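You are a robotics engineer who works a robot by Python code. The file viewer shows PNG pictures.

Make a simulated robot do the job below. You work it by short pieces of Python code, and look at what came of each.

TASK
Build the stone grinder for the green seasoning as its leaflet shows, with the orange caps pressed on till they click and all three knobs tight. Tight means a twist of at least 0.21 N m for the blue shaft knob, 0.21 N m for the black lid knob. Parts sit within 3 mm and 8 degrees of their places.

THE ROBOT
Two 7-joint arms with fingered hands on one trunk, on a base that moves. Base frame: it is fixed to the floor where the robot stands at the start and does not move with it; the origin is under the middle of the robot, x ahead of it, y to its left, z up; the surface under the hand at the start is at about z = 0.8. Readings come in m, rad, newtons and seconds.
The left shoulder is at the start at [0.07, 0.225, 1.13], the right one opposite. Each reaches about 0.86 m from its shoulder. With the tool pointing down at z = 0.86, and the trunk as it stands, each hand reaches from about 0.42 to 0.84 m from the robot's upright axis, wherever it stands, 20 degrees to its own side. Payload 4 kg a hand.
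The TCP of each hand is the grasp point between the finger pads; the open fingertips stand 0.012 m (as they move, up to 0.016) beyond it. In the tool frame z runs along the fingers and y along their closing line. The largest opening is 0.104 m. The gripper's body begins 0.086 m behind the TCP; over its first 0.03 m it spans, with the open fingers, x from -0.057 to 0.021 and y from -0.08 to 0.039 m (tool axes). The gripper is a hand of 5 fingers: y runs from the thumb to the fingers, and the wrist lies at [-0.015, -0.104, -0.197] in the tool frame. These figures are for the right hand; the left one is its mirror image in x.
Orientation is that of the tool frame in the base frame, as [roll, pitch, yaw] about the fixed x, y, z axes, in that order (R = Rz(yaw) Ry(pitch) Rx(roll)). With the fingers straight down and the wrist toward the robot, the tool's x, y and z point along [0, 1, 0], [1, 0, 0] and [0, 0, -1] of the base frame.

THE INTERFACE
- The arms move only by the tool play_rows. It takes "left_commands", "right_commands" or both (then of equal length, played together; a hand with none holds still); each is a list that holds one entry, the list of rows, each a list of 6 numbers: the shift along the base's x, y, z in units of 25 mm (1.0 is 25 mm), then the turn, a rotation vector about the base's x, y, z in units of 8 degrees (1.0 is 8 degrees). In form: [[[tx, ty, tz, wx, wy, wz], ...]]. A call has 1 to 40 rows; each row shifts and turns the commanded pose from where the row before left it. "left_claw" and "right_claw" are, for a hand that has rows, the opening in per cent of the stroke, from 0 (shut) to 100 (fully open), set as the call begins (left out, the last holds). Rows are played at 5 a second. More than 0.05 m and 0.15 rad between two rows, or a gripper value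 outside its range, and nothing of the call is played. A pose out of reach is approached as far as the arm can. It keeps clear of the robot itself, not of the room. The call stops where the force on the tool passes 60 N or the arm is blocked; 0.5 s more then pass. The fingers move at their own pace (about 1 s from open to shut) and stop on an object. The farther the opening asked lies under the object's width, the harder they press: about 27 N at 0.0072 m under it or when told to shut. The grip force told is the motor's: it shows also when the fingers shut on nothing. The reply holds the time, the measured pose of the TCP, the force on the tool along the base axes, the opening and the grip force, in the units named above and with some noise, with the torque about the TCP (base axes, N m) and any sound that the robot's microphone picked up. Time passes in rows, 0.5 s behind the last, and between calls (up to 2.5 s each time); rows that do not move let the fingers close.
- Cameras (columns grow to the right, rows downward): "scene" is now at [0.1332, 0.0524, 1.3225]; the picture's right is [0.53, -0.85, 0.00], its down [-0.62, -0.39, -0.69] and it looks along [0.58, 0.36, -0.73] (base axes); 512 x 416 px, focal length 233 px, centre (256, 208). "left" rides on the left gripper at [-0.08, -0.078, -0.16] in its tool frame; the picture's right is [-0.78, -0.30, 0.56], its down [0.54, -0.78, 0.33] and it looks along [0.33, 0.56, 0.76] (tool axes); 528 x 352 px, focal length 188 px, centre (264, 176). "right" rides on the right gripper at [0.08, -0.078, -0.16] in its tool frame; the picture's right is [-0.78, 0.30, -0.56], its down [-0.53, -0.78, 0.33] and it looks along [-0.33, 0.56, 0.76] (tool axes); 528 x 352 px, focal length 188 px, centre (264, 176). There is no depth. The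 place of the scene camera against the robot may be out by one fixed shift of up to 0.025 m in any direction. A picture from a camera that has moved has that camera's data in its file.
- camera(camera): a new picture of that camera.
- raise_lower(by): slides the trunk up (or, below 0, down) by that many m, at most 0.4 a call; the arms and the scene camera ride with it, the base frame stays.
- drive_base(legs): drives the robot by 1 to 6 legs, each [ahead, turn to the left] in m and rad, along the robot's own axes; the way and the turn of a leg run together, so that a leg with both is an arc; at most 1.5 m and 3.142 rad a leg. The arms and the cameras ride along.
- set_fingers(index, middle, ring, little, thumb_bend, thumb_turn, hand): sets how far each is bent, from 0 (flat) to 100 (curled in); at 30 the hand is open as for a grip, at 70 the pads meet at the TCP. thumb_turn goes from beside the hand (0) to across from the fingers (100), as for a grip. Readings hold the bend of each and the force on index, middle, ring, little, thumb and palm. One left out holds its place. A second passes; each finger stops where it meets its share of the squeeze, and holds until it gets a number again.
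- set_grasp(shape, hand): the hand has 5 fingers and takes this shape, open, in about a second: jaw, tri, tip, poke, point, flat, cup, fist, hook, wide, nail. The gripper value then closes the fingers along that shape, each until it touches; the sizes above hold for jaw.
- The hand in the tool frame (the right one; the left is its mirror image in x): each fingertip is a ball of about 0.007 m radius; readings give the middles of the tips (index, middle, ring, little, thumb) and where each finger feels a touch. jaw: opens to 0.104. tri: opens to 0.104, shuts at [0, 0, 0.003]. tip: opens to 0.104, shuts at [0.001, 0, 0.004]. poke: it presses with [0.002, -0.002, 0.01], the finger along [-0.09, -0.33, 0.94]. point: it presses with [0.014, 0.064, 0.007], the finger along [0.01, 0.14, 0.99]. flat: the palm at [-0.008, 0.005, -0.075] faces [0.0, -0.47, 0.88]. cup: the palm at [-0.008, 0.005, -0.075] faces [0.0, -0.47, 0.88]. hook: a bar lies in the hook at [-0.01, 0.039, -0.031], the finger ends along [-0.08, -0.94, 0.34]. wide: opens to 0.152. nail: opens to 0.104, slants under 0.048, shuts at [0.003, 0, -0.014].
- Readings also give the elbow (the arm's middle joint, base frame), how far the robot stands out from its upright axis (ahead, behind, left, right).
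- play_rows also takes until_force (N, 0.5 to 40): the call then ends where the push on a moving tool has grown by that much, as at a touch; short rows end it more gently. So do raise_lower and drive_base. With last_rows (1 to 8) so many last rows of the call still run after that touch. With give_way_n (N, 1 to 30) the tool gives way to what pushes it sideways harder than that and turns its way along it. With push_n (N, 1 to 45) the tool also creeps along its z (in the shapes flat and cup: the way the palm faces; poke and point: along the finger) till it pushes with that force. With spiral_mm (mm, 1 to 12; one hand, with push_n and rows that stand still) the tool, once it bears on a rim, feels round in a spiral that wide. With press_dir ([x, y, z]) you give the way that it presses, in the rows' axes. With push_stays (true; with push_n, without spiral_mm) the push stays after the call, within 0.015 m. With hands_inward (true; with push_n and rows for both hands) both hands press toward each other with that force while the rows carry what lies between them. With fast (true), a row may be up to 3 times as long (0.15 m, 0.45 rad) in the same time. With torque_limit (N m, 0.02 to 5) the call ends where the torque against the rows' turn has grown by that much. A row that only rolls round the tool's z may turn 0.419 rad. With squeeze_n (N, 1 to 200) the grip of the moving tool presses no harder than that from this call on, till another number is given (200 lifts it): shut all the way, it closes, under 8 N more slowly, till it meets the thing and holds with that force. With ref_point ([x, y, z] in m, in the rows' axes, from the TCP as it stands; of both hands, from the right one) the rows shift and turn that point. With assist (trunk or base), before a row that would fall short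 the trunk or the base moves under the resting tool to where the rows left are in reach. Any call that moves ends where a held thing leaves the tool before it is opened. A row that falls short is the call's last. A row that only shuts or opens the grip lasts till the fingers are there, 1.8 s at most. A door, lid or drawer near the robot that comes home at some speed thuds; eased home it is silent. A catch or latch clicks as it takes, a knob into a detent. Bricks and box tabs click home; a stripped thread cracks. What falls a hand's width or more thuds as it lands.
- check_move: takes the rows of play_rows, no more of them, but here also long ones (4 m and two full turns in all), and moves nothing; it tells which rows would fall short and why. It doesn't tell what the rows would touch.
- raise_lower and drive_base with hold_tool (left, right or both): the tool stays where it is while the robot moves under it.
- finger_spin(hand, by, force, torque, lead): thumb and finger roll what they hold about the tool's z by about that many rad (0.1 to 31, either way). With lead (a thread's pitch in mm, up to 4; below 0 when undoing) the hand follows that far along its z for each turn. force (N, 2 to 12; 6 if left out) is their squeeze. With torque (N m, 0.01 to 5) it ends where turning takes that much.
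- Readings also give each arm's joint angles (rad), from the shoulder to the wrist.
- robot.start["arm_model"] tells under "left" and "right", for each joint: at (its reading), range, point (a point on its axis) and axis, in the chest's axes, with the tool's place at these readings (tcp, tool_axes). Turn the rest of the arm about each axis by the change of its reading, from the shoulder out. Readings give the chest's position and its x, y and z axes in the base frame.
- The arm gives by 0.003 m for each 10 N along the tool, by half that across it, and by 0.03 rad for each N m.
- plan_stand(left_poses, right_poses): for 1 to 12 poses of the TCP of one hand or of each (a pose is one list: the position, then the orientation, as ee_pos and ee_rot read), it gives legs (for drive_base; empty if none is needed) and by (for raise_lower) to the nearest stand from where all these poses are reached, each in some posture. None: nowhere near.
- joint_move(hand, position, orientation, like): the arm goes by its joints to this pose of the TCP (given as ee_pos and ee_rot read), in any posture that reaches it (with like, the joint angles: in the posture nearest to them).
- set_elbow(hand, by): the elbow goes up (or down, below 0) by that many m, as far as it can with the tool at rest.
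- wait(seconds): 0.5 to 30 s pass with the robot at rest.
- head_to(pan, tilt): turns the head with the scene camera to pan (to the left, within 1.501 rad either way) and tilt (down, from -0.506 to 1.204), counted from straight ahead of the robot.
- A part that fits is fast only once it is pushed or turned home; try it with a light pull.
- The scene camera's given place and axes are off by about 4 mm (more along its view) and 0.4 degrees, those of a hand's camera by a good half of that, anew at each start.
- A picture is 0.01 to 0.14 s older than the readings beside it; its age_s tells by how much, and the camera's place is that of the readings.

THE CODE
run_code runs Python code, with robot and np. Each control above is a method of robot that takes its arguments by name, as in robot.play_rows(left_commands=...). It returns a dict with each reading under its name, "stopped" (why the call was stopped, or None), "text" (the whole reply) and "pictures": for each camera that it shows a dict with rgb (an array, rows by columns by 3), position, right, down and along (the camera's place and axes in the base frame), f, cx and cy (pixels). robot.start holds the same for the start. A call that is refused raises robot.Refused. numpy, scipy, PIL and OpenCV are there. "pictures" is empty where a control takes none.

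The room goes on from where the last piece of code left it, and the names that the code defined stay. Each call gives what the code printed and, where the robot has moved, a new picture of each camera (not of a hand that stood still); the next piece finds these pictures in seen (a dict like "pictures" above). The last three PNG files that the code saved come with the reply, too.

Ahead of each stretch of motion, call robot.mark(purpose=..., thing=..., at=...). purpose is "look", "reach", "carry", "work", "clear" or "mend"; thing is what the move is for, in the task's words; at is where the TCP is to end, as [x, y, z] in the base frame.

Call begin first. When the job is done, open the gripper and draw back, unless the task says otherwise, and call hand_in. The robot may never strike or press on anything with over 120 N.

Request:
begin()

```text
The code runs in /workdir/runs/start0.
t: 0.0
left_ee_pos: [0.4076, 0.4736, 1.2065]
left_ee_rot: [3.14, -0.001, 1.571]
left_force: [0.3, -0.1, 0.3]
left_ft_torque: [-0.02, 0.0, 0.01]
left_grip_width: 0.1035
left_gripper_force: 0.2
left_shape: jaw
left_bend: [30.0, 30.0, 30.0, 30.0, 30.0, 97.0]
left_finger forces: [0.1, 0.0, 0.0, 0.0, 0.0, 0.1]
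left_fingertips: [[-0.0064, 0.0584, 0.0032], [0.0108, 0.0589, 0.0038], [0.0274, 0.0595, -0.0002], [0.0432, 0.0571, -0.019], [0.0004, -0.0591, 0.002]]
left_joint angles: [0.241, 1.773, 0.48, 1.731, 1.765, -1.607, 0.251]
left_elbow: [0.0696, 0.5463, 1.2059]
right_ee_pos: [0.5505, 0.002, 1.14]
right_ee_rot: [-3.141, 0.0, 1.57]
right_force: [0.9, -0.5, -0.1]
right_ft_torque: [0.02, 0.0, 0.0]
right_grip_width: 0.1039
right_gripper_force: 0.1
right_shape: jaw
right_bend: [30.0, 30.0, 30.0, 30.0, 30.0, 97.0]
right_finger forces: [0.1, 0.0, 0.0, 0.0, 0.0, 0.0]
right_fingertips: [[0.0058, 0.0581, 0.0038], [-0.0115, 0.0589, 0.0039], [-0.0278, 0.0597, -0.0006], [-0.0433, 0.0566, -0.0191], [-0.0002, -0.0593, 0.0024]]
right_joint angles: [1.836, 0.267, -1.258, 1.585, -1.941, 1.768, -1.918]
right_elbow: [0.3811, -0.2954, 1.2204]
trunk travel left (down, up): [-0.625, 0.315]
robot x, y, heading: [-0.0047, -0.0027, -0.004]
stands out: [0.626, 0.27, 0.612, 0.363]
chest position: [-0.0001, 0.0004, 1.1309]
chest axes: [[1.0, 0.0, -0.0002], [0.0, 1.0, -0.0002], [0.0002, 0.0002, 1.0]]
head pan, tilt: [0.56, 0.815]
at 0 s; pictures: scene, right, left
```

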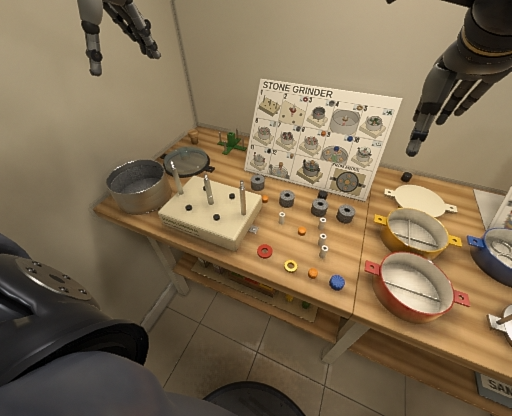

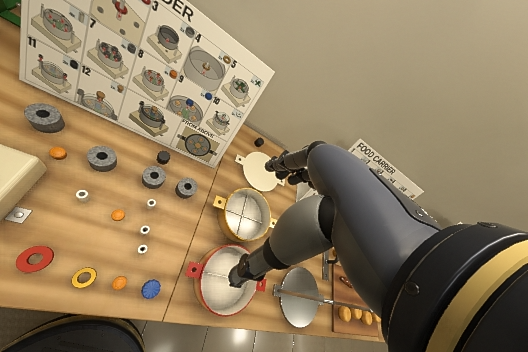

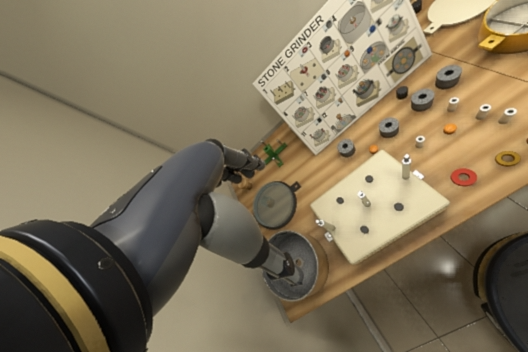

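```python
import numpy as np, cv2, os
from PIL import Image
print(os.getcwd())
S=robot.start
print(S.keys())
for k,p in S['pictures'].items():
    print(k,{a:(b if a!='rgb' else b.shape) for a,b in p.items()})
def crop(p,x0,y0,x1,y1,s,name):
    im=p['rgb'] if isinstance(p,dict) else p
    c=cv2.resize(np.ascontiguousarray(im[y0:y1,x0:x1]),None,fx=s,fy=s,interpolation=cv2.INTER_CUBIC)
    Image.fromarray(c).save(name)
P=S['pictures']
crop(P['scene'],235,70,415,210,7,'a.png')
crop(P['right'],10,0,290,180,5,'b.png')
crop(P['left'],240,0,450,170,6,'c.png')
print(S['arm_model'])
```

```text
/workdir/runs/start0
dict_keys(['stopped', 'text', 't', 'left_ee_pos', 'left_ee_rot', 'left_force', 'left_ft_torque', 'left_grip_width', 'left_gripper_force', 'left_shape', 'left_bend', 'left_finger forces', 'left_fingertips', 'left_joint angles', 'left_elbow', 'right_ee_pos', 'right_ee_rot', 'right_force', 'right_ft_torque', 'right_grip_width', 'right_gripper_force', 'right_shape', 'right_bend', 'right_finger forces', 'right_fingertips', 'right_joint angles', 'right_elbow', 'trunk travel left (down, up)', 'robot x, y, heading', 'stands out', 'chest position', 'chest axes', 'head pan, tilt', 'pictures', 'arm_model'])
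scene {'position': array([0.1332, 0.0524, 1.3225]), 'right': array([ 5.318e-01, -8.469e-01,  1.000e-04]), 'down': array([-0.6163, -0.387 , -0.6859]), 'along': array([ 0.5809,  0.3647, -0.7277]), 'f': 233.1, 'cx': 256.0, 'cy': 208.0, 'age_s': 0.052, 'rgb': (416, 512, 3)}
right {'position': array([0.4727, 0.0841, 1.2996]), 'right': array([ 0.2956, -0.775 ,  0.5586]), 'down': array([-0.7767, -0.5353, -0.3317]), 'along': array([ 0.5561, -0.3358, -0.7603]), 'f': 187.6, 'cx': 264.0, 'cy': 176.0, 'age_s': 0.038, 'rgb': (352, 528, 3)}
left {'position': array([0.3289, 0.3912, 1.3649]), 'right': array([-0.2973, -0.7762, -0.5561]), 'down': array([-0.7756,  0.5361, -0.3335]), 'along': array([ 0.5569,  0.3321, -0.7613]), 'f': 187.6, 'cx': 264.0, 'cy': 176.0, 'age_s': 0.049, 'rgb': (352, 528, 3)}
{'left': {'at': [0.24173, 1.77256, 0.48031, 1.73154, 1.7654, -1.60797, 0.2508], 'range': [[-1.15192, 2.96706], [-0.40143, 2.56563], [-2.56563, 2.56563], [0.03491, 2.51327], [-2.86234, 2.86234], [-2.00713, 2.00713], [-3.00197, 3.00197]], 'point': [[0.0698, 0.1548, 0.0001], [0.0698, 0.2248, 0.0001], [0.0651, 0.3218, 0.0194], [0.069, 0.5462, 0.0774], [0.1449, 0.5406, 0.1441], [0.3032, 0.4882, 0.2732], [0.3363, 0.4882, 0.2293]], 'axis': [[0.0, -1.0, -0.0002], [0.9709, 0.0, 0.2395], [0.048, -0.9797, -0.1948], [0.6568, 0.1779, -0.7328], [-0.7506, 0.2484, -0.6123], [-0.1987, -0.9686, -0.1493], [-0.6019, 0.0004, 0.7986]], 'slides': [False, False, False, False, False, False, False], 'tcp': [0.4076, 0.4732, 0.076], 'tool_axes': [[0.0006, 1.0, 0.0], [1.0, -0.0006, 0.0001], [0.0001, 0.0, -1.0]]}, 'right': {'at': [1.83644, 0.26669, -1.25908, 1.58511, -1.94133, 1.76889, -1.91829], 'range': [[-1.15192, 2.96706], [-0.40143, 2.56563], [-2.56563, 2.56563], [0.03491, 2.51327], [-2.86234, 2.86234], [-2.00713, 2.00713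], [-3.00197, 3.00197]], 'point': [[0.0698, -0.1552, 0.0], [0.0698, -0.2252, 0.0], [0.162, -0.2513, 0.0251], [0.3802, -0.2939, 0.0909], [0.4135, -0.2074, 0.1316], [0.4448, -0.0131, 0.2071], [0.4779, -0.0131, 0.1632]], 'axis': [[0.0, -1.0, -0.0002], [0.2627, 0.0002, -0.9649], [0.9308, -0.2636, 0.2534], [-0.328, -0.296, 0.8971], [0.1481, 0.9218, 0.3583], [-0.7508, 0.3406, -0.5659], [0.6019, 0.0002, -0.7985]], 'slides': [False, False, False, False, False, False, False], 'tcp': [0.5492, 0.0019, 0.0099], 'tool_axes': [[-0.0001, 1.0, 0.0002], [1.0, 0.0001, 0.0001], [0.0001, 0.0002, -1.0]]}}
at 0 s; pictures: a.png, b.png, c.png
```

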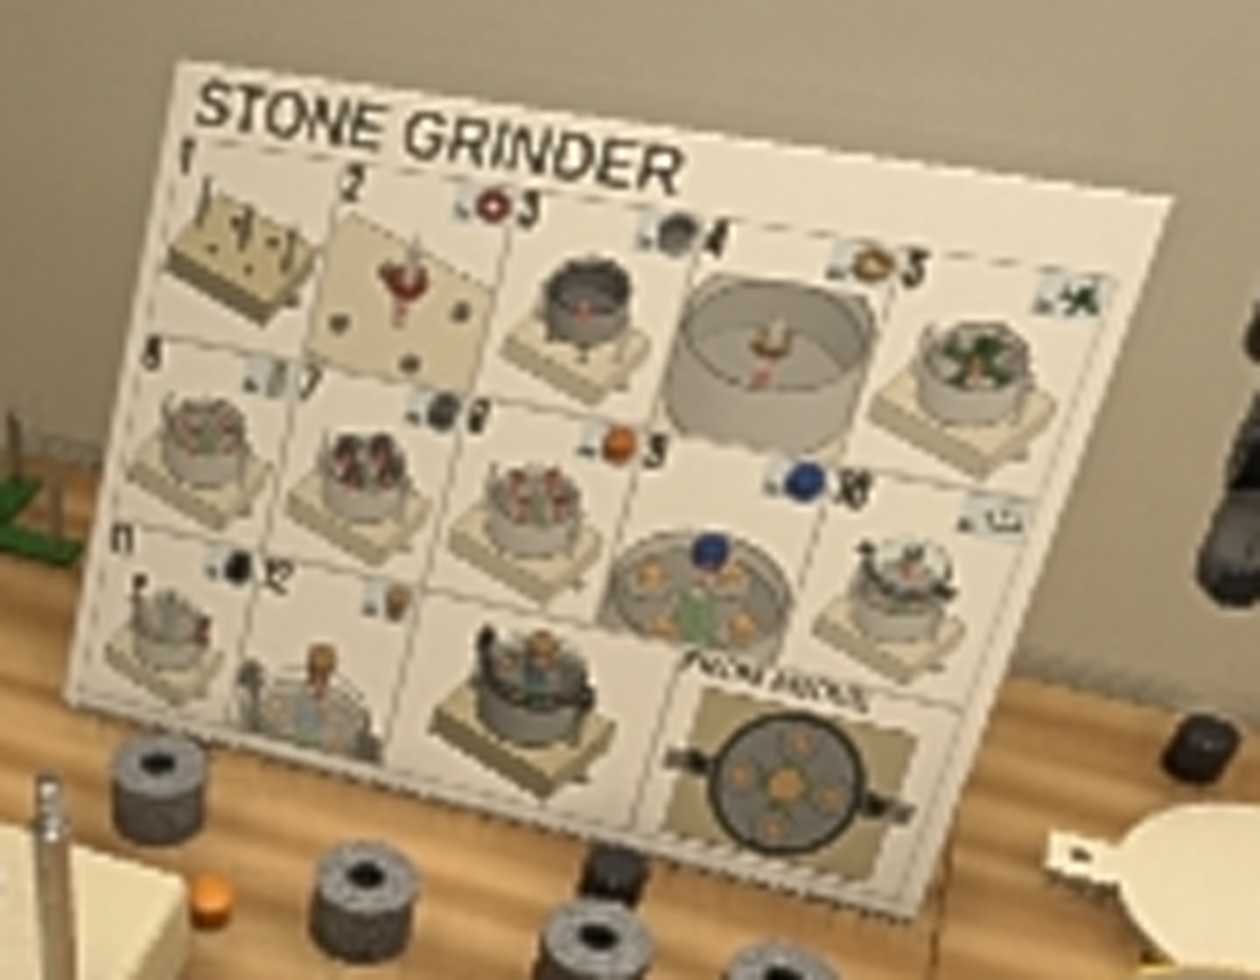

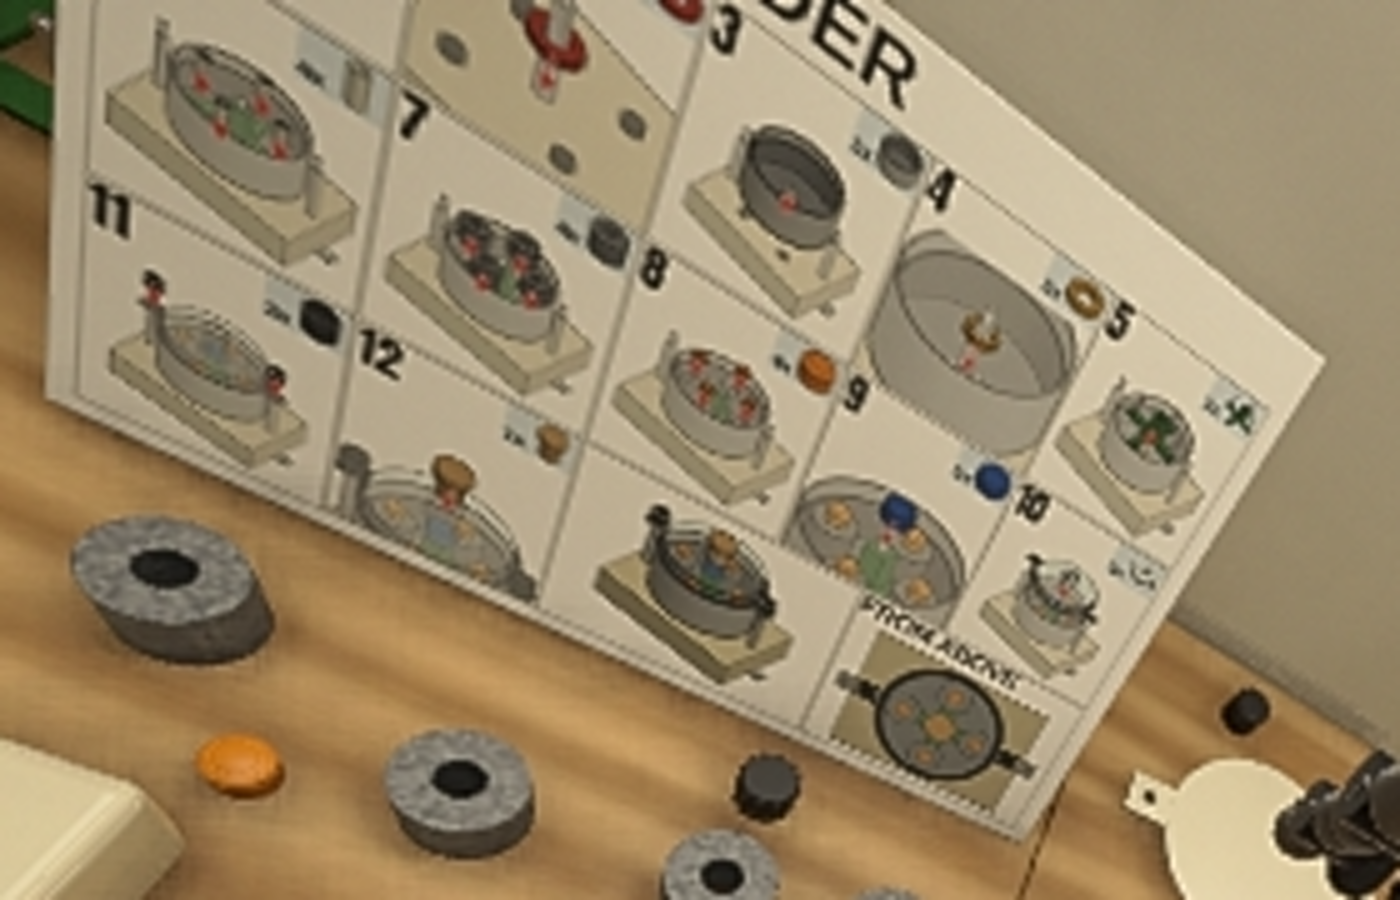

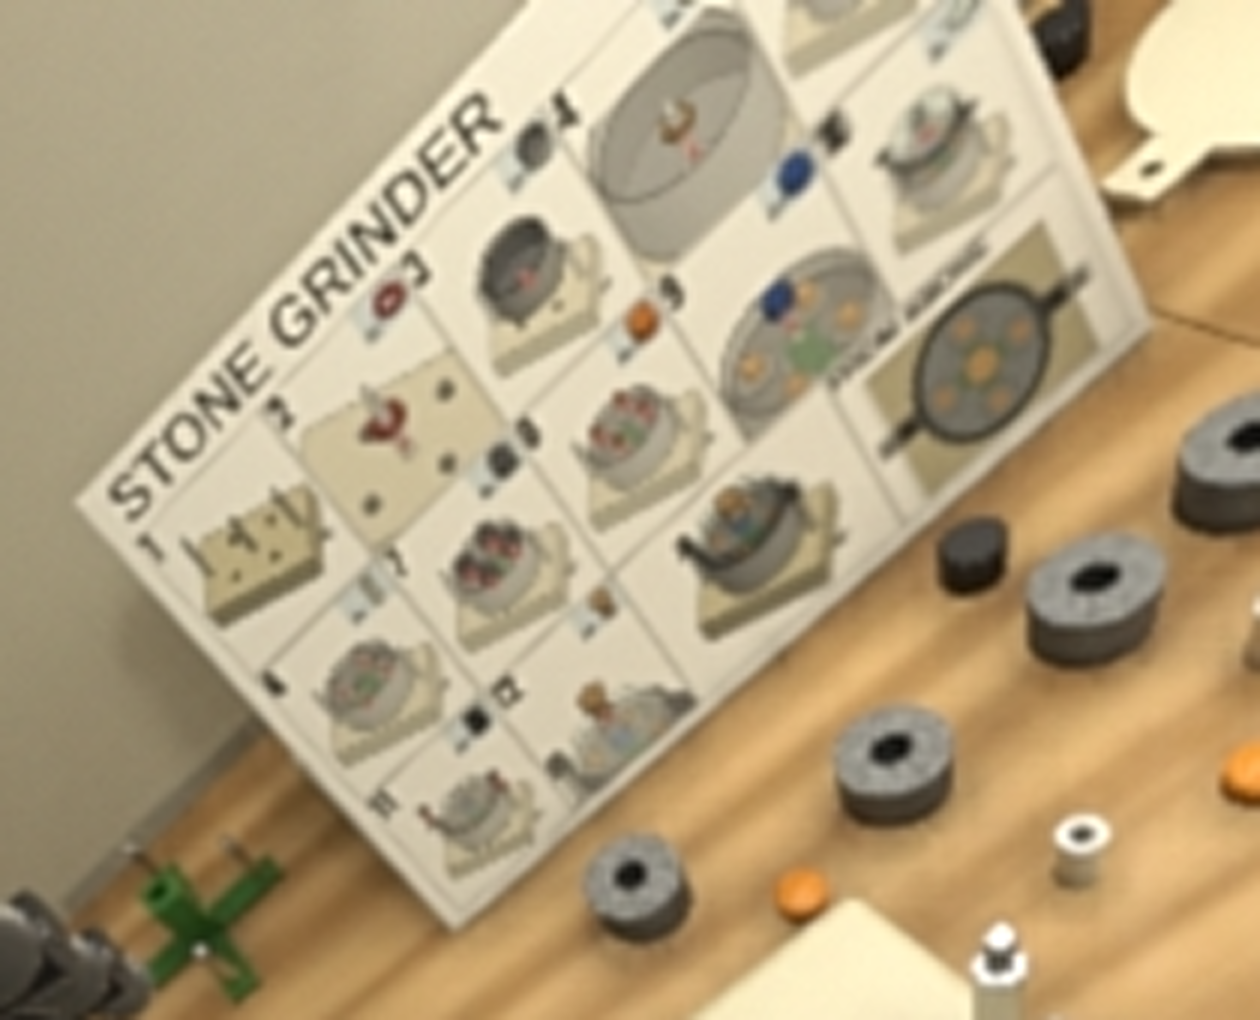

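```python
crop(P['scene'],85,110,285,270,6,'a.png')
crop(P['scene'],220,160,420,320,6,'b.png')
crop(P['left'],220,110,460,320,5,'c.png')
```

```text
at 0 s; pictures: a.png, b.png, c.png
```

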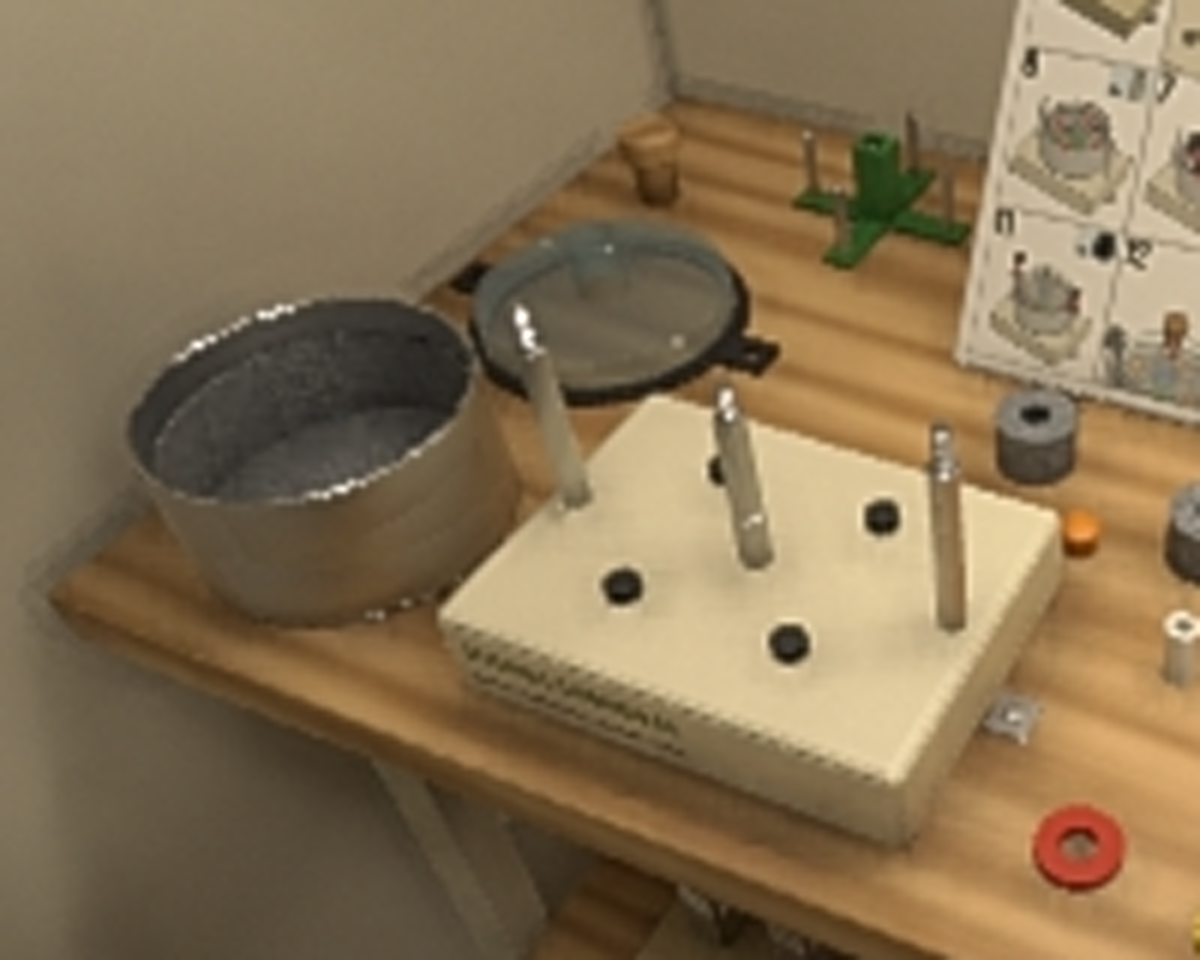

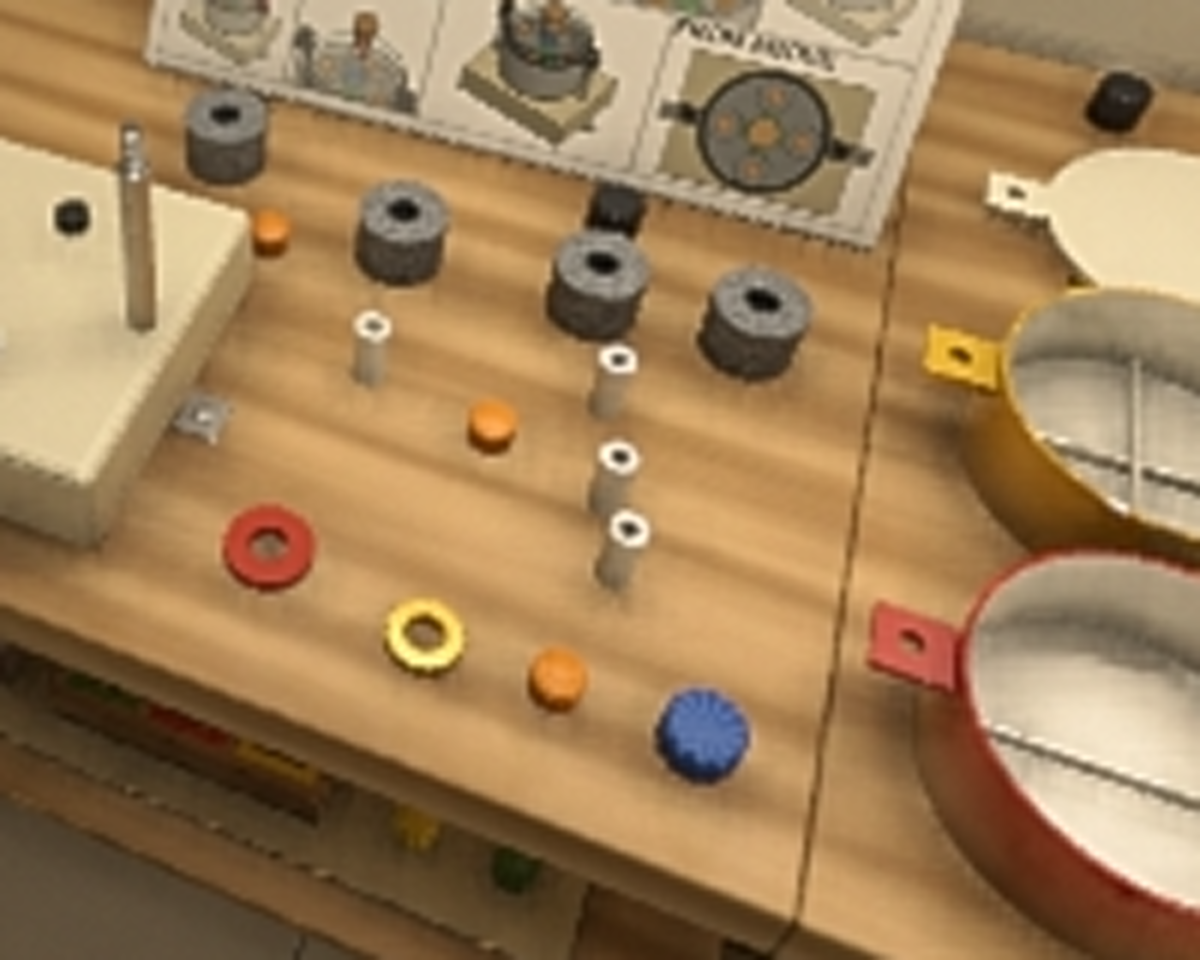

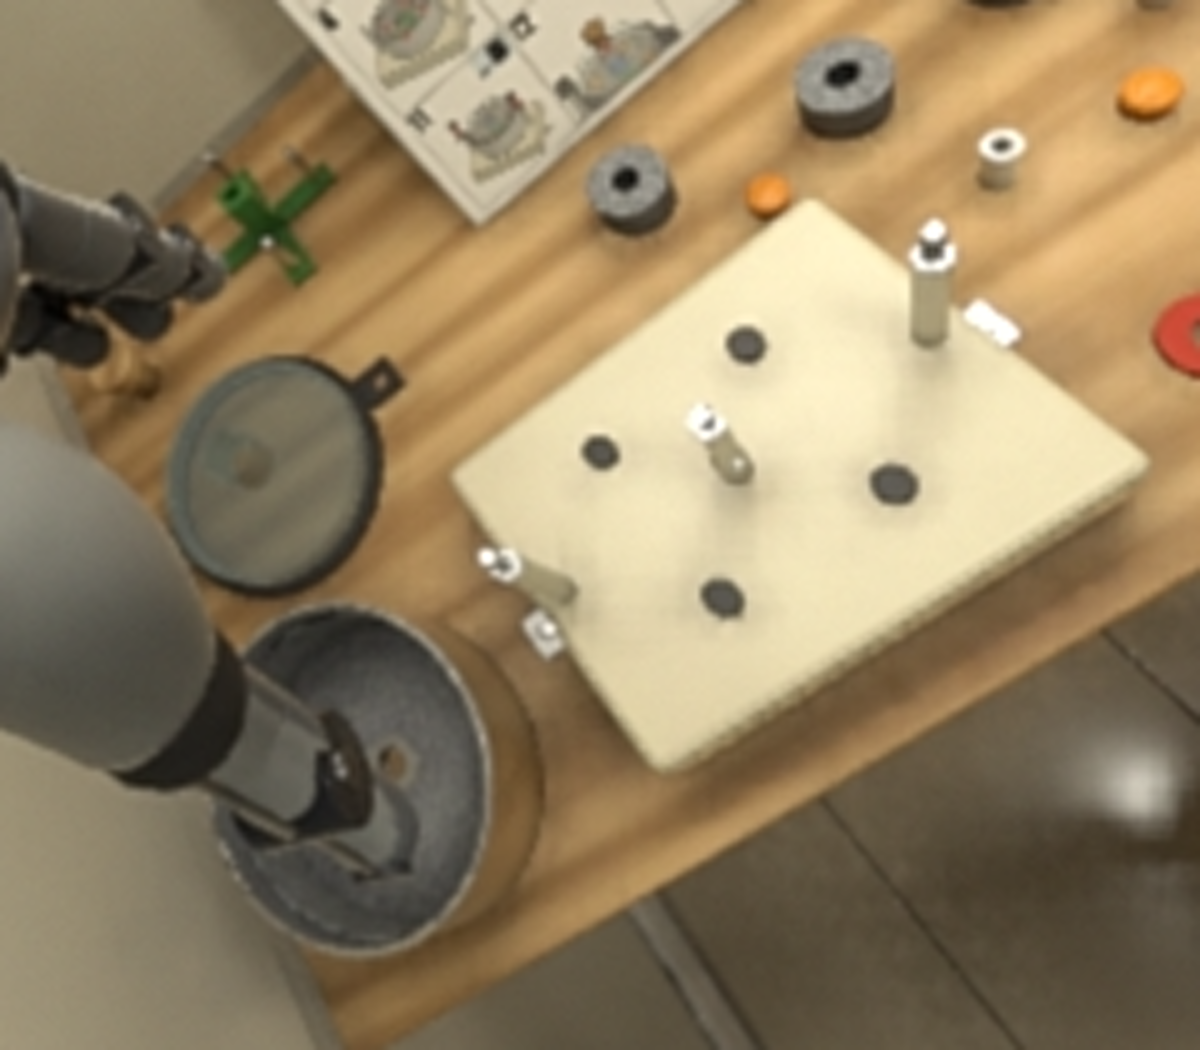

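```python
from scipy.spatial.transform import Rotation as Rot
from scipy.optimize import least_squares
np.set_printoptions(precision=4,suppress=True,linewidth=160)
def ray(p,u,v):
    d=np.array(p['along'])+np.array(p['right'])*(u-p['cx'])/p['f']+np.array(p['down'])*(v-p['cy'])/p['f']
    return np.array(p['position']),d/np.linalg.norm(d)
def onz(p,u,v,z):
    o,d=ray(p,u,v); return o+d*(z-o[2])/d[2]
def proj(p,X):
    X=np.array(X,float)-np.array(p['position'])
    z=X@np.array(p['along'])
    return np.stack([p['cx']+p['f']*(X@np.array(p['right']))/z,p['cy']+p['f']*(X@np.array(p['down']))/z],-1)
def tri(obs):
    A=np.zeros((3,3));b=np.zeros(3)
    for p,u,v in obs:
        o,d=ray(p,u,v);M=np.eye(3)-np.outer(d,d);A+=M;b+=M@o
    X=np.linalg.solve(A,b)
    return X,[np.round(proj(p,X)-[u,v],1) for p,u,v in obs]
def shot(cam,n=6):
    ims=[];
    for i in range(n):
        r=robot.camera(camera=cam)
        p=r['pictures'][cam]; ims.append(p['rgb'].astype(float))
    q=dict(p); q['rgb']=np.clip(np.mean(ims,0)+.5,0,255).astype(np.uint8); q['t']=r.get('t')
    return q
r=robot.camera(camera='scene'); print(r.keys()); print(r['text'])
P0={c:shot(c) for c in ['scene','left','right']}
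for c in P0: print(c,P0[c]['position'],P0[c]['t'])
crop(P0['scene'],0,0,512,416,2.5,'a.png')
crop(P0['right'],0,0,528,352,2.5,'b.png')
crop(P0['left'],0,0,528,352,2.5,'c.png')
```

```text
dict_keys(['stopped', 'text', 'taken', 'pictures'])
taken
scene [0.1332 0.0524 1.3225] None
left [0.3289 0.3912 1.3649] None
right [0.4727 0.0841 1.2996] None
at 0 s; pictures: a.png, b.png, c.png
```

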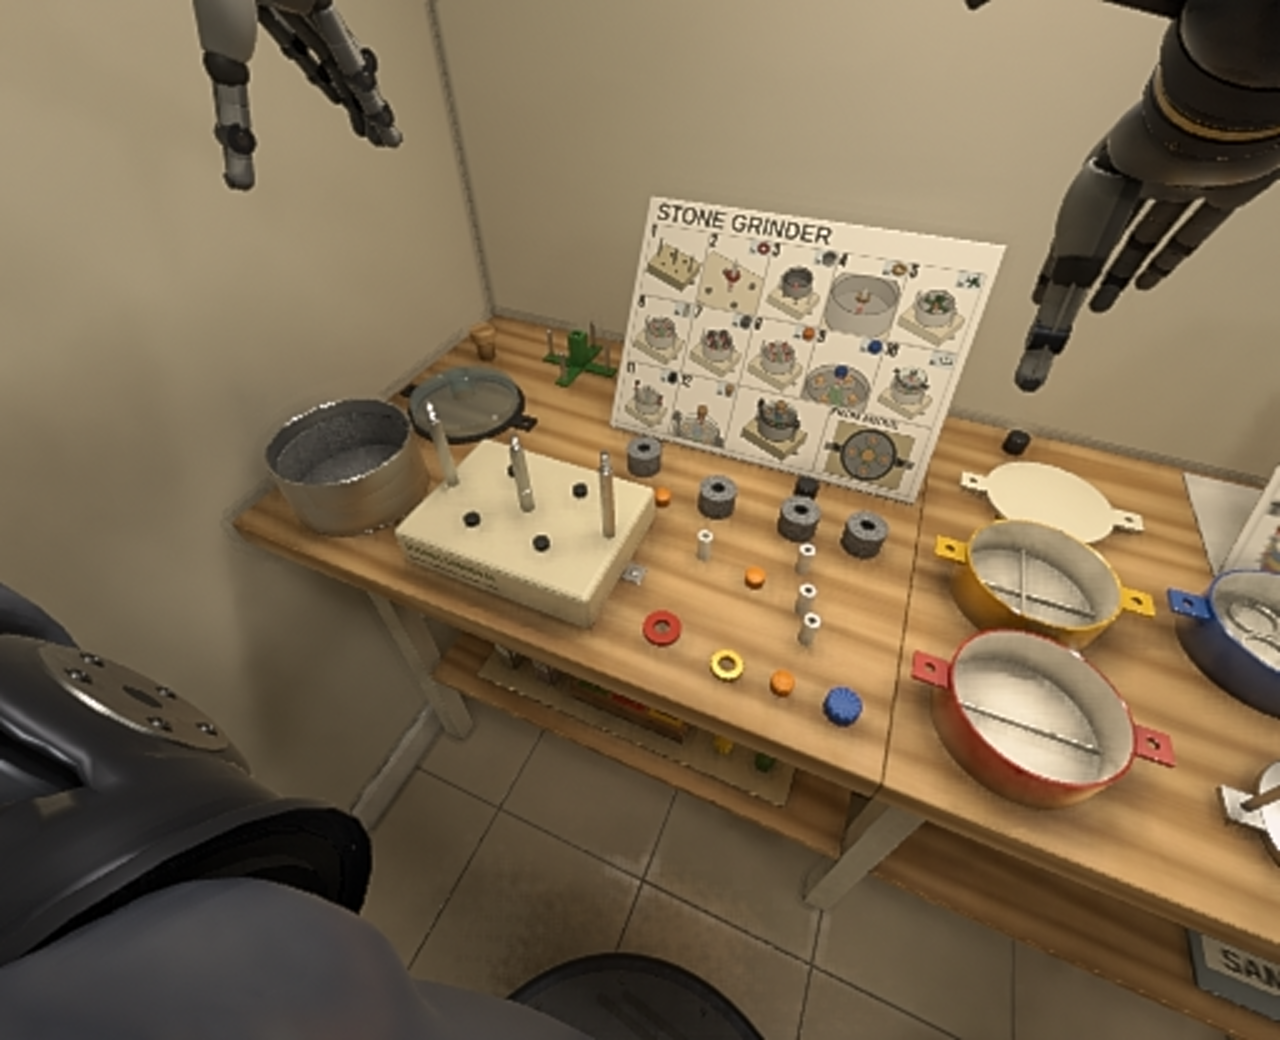

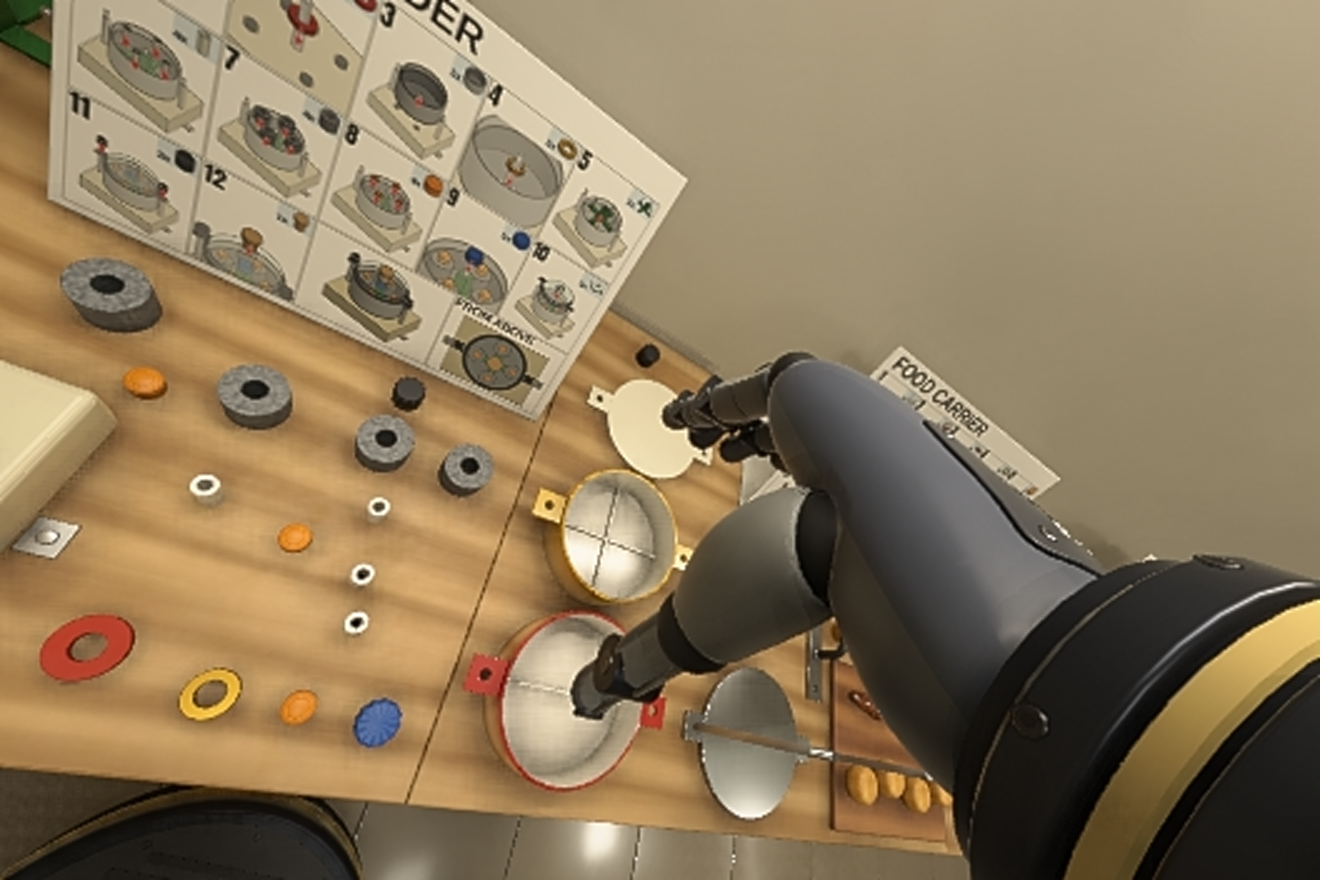

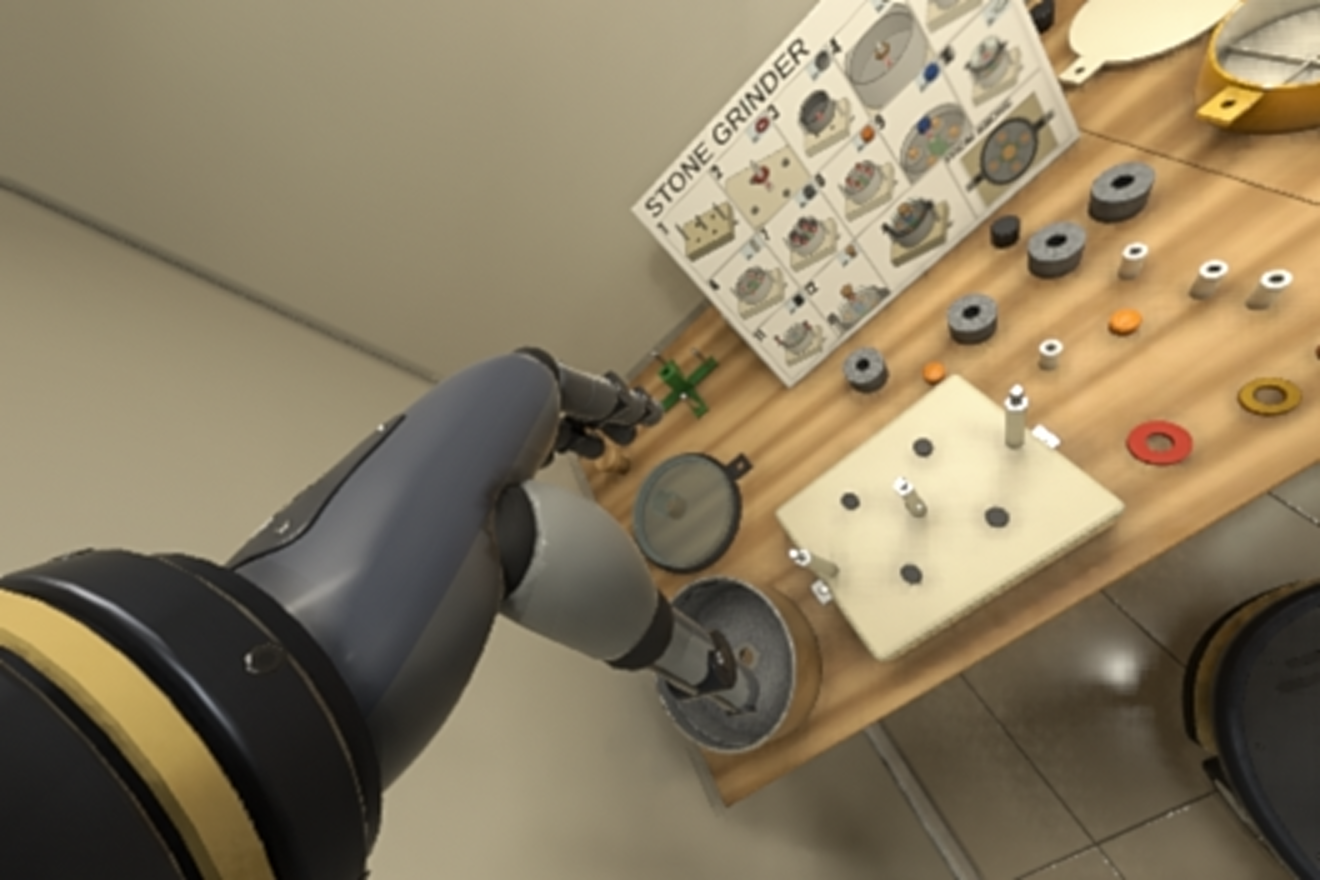

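```python
def cropg(p,x0,y0,x1,y1,s,name,step=10,pts=None):
    im=p['rgb'] if isinstance(p,dict) else p
    H,W=im.shape[:2]
    M=np.array([[s,0,(-x0+0.5)*s-0.5],[0,s,(-y0+0.5)*s-0.5]],float)
    c=cv2.warpAffine(im,M,(int((x1-x0)*s),int((y1-y0)*s)),flags=cv2.INTER_CUBIC)
    c=np.ascontiguousarray(c)
    # continuous coords: pixel i covers [i,i+1)
    for x in range(int(np.ceil(x0/step))*step,int(x1),step):
        X=int((x-x0)*s); cv2.line(c,(X,0),(X,8),(255,0,255),1); cv2.putText(c,str(x),(X+2,20),0,0.4,(255,0,255),1)
    for y in range(int(np.ceil(y0/step))*step,int(y1),step):
        Y=int((y-y0)*s); cv2.line(c,(0,Y),(8,Y),(255,0,255),1); cv2.putText(c,str(y),(10,Y+4),0,0.4,(255,0,255),1)
    if pts is not None:
        for u,v in np.array(pts).reshape(-1,2):
            cv2.circle(c,(int((u-x0)*s),int((v-y0)*s)),1,(0,255,255),-1)
    if name: Image.fromarray(c).save(name)
    return c
# coordinates from 2.5x pictures
sc,le,ri=P0['scene'],P0['left'],P0['right']
F={'red':[(662,627),(1160,441),(87,647)],
'yel':[(727,664),(1269,395),(210,694)],
'bush1':[(705,537),(1050,347),(205,485)],
'bush2':[(807.5,551),(1135,251),(379,507)],
'bush3':[(808,591),(1213,270),(363,574)],
'bush4':[(812,621),(1276,279),(356,623)],
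'st1':[(644,447),(864,363),(108,285)],
'st2':[(718,487),(972,312),(255,389)],
'st3':[(800,509),(1056,241),(386,438)],
'st4':[(867,525),(1122,181),(468,467)],
'cap1':[(662,495),(933,371),(144,380)],
'cap2':[(755,574),(1125,319),(295,537)],
'bolt':[(634,573),(1046,436),(47,538)],
'bk1':[(807,484),(1005,226),(408,391)],
'lear':[(950,548),(1229,105),(549,505)],
'crear':[(973,481),(1080,67),(600,398)],
}
for k,v in F.items():
    v=np.array(v)/2.5
    X,e=tri([(le,*v[1]),(ri,*v[2])])
    print(k,X,e,'scene err',np.round(proj(sc,X)-v[0],1))
```

```text
red [0.4262 0.1951 0.8246] [array([-1.5, -0.6]), array([-0.6,  1.7])] scene err [ 5.1 -0.6]
yel [0.4226 0.1211 0.8236] [array([-1.8, -0.5]), array([-0.4,  1.6])] scene err [ 5.3 -0.1]
bush1 [0.5363 0.2057 0.8518] [array([-0.8, -0.4]), array([-0.3,  1.1])] scene err [ 5.1 -1.2]
bush2 [0.5754 0.1037 0.8533] [array([-1. , -0.4]), array([-0.3,  1. ])] scene err [ 5.4 -1.3]
bush3 [0.5248 0.0838 0.851 ] [array([-1.6, -0.5]), array([-0.3,  1.4])] scene err [ 5.5 -0.4]
bush4 [0.4923 0.0679 0.8524] [array([-1.8, -0.4]), array([-0.3,  1.4])] scene err [ 5.7 -0.6]
st1 [0.6303 0.341  0.8522] [array([-0.4, -0.3]), array([-0.2,  0.7])] scene err [ 4.7 -1. ]
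st2 [0.6133 0.2285 0.8514] [array([-0.8, -0.5]), array([-0.4,  1.2])] scene err [ 4.9 -0.7]
st3 [0.6299 0.1325 0.8525] [array([-0.8, -0.4]), array([-0.3,  1. ])] scene err [ 5.4 -0.8]
st4 [0.6431 0.062  0.8564] [array([-0.5, -0.2]), array([-0.1,  0.5])] scene err [ 5.1 -1.4]
cap1 [0.5873 0.2892 0.8309] [array([-0.5, -0.4]), array([-0.3,  0.8])] scene err [ 4.7 -1.3]
cap2 [0.5321 0.1413 0.8312] [array([-1. , -0.4]), array([-0.3,  1.1])] scene err [ 5.3 -0.3]
bolt [0.4725 0.2543 0.8267] [array([-1.2, -0.6]), array([-0.7,  1.7])] scene err [ 5.9 -1.7]
bk1 [0.6837 0.1443 0.8447] [array([-0.3, -0.2]), array([-0.1,  0.4])] scene err [ 4.7 -1.3]
lear [ 0.6442 -0.0212  0.8668] [array([-1.6, -0.5]), array([-0.3,  1.2])] scene err [ 5.4 -1.1]
crear [ 0.8065 -0.0235  0.8429] [array([-0.2, -0.2]), array([-0.1,  0.3])] scene err [ 5.  -2.9]
at 0 s; pictures: none, as the robot has not moved
```

```python
cropg(sc,150,150,280,260,10,'a.png')
cropg(le,300,140,460,275,8,'b.png')
cropg(sc,95,115,255,225,8,'c.png')
```

```text
at 0 s; pictures: a.png, b.png, c.png
```

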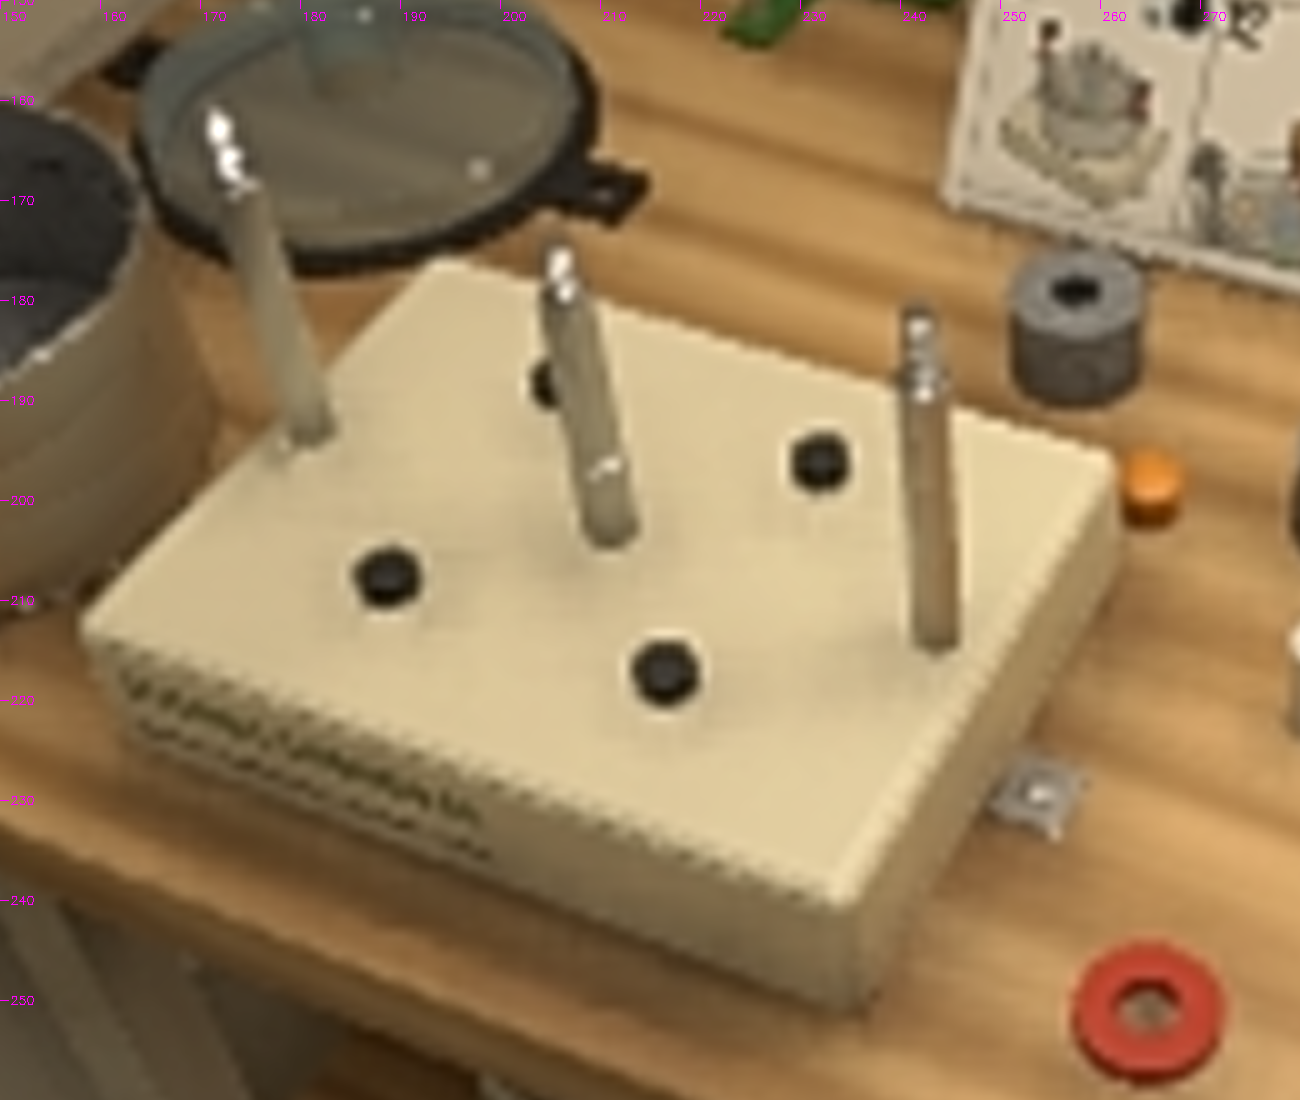

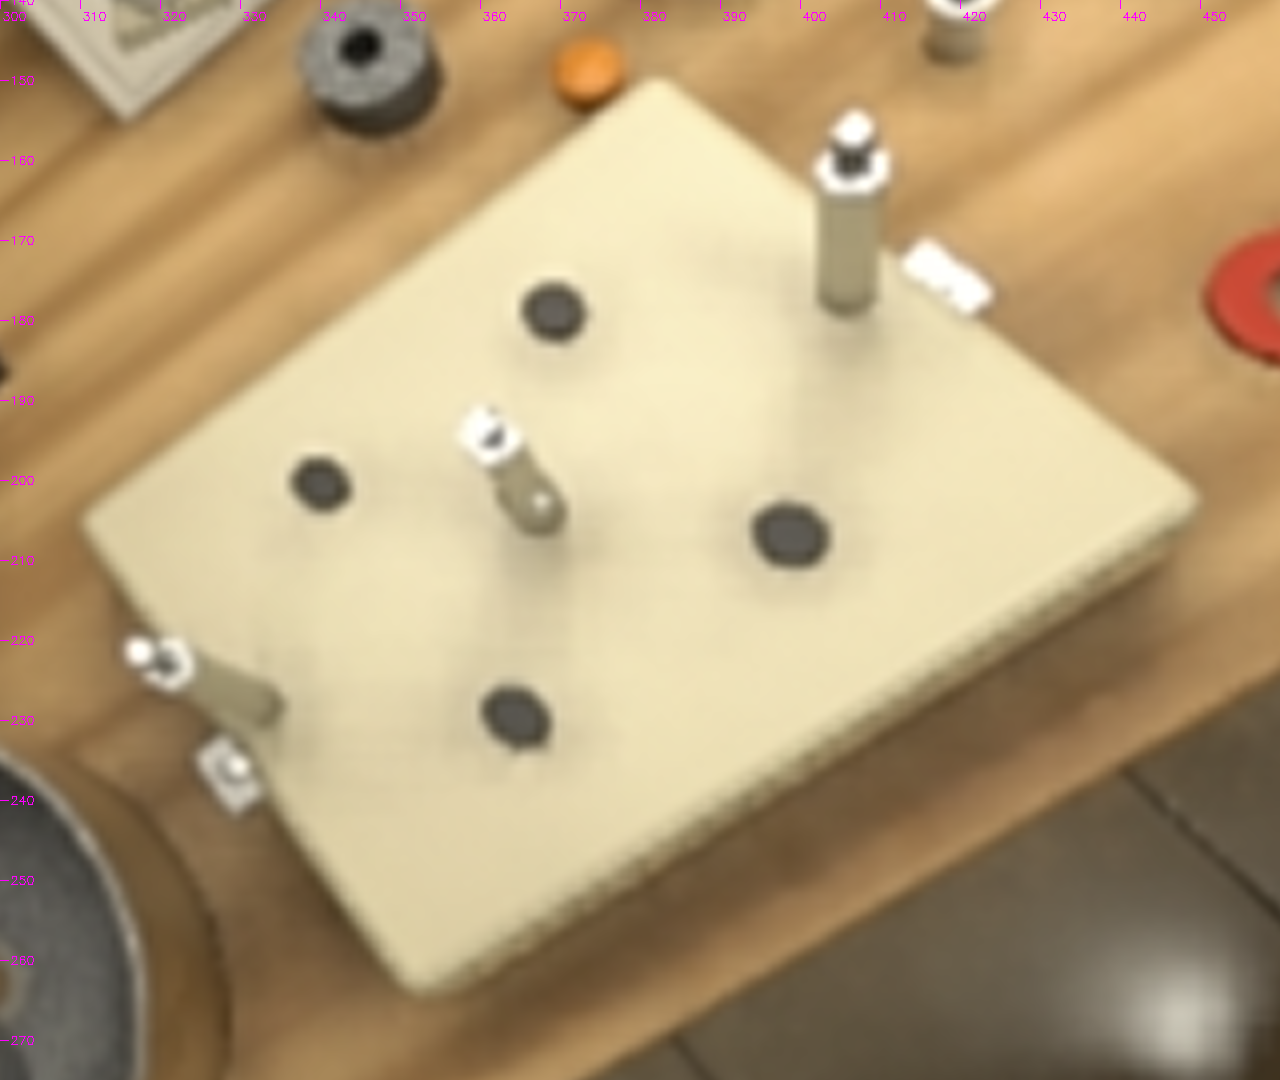

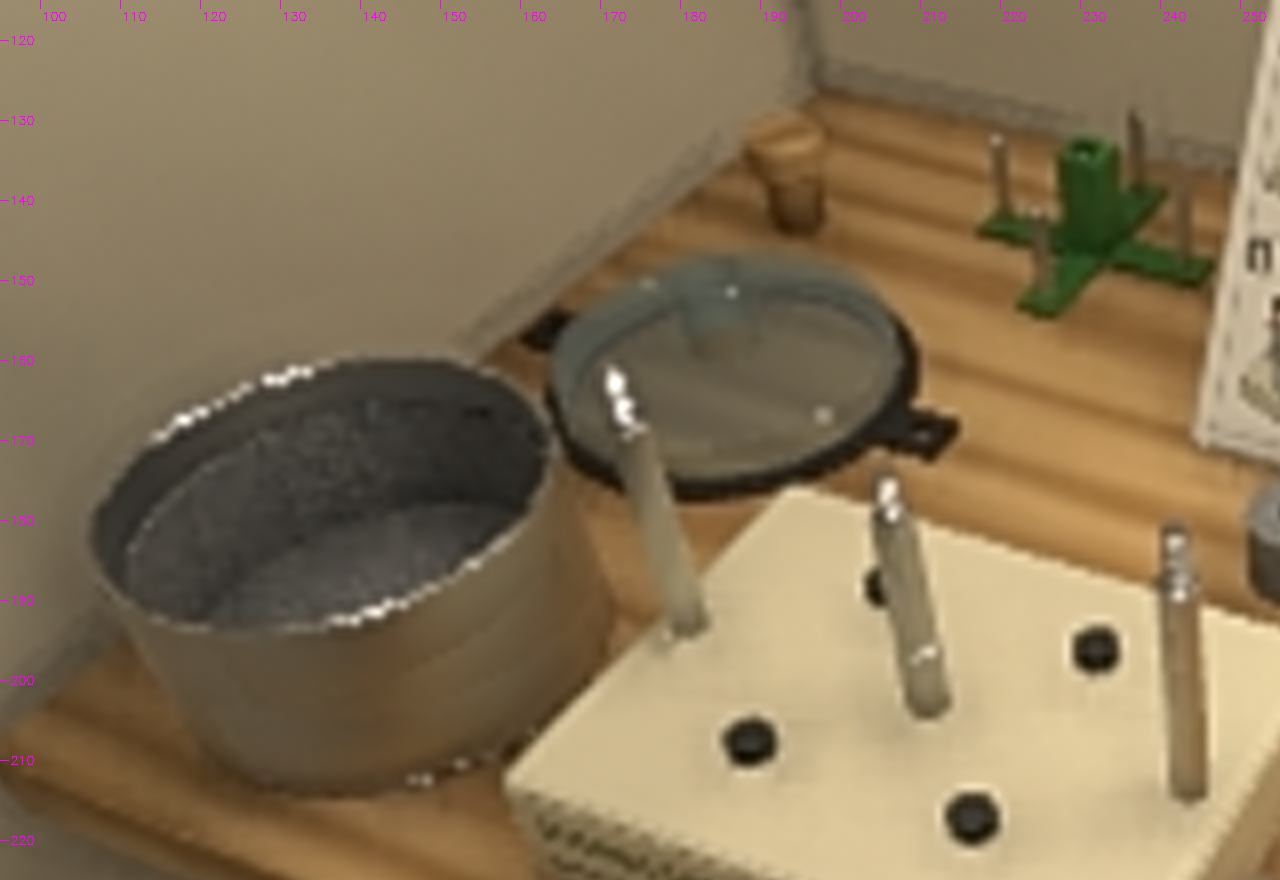

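```python
cropg(sc,245,170,365,300,9,'a.png')
cropg(le,390,55,528,195,8,'b.png')
cropg(ri,0,95,210,310,5.5,'c.png')
```

```text
at 0 s; pictures: a.png, b.png, c.png
```

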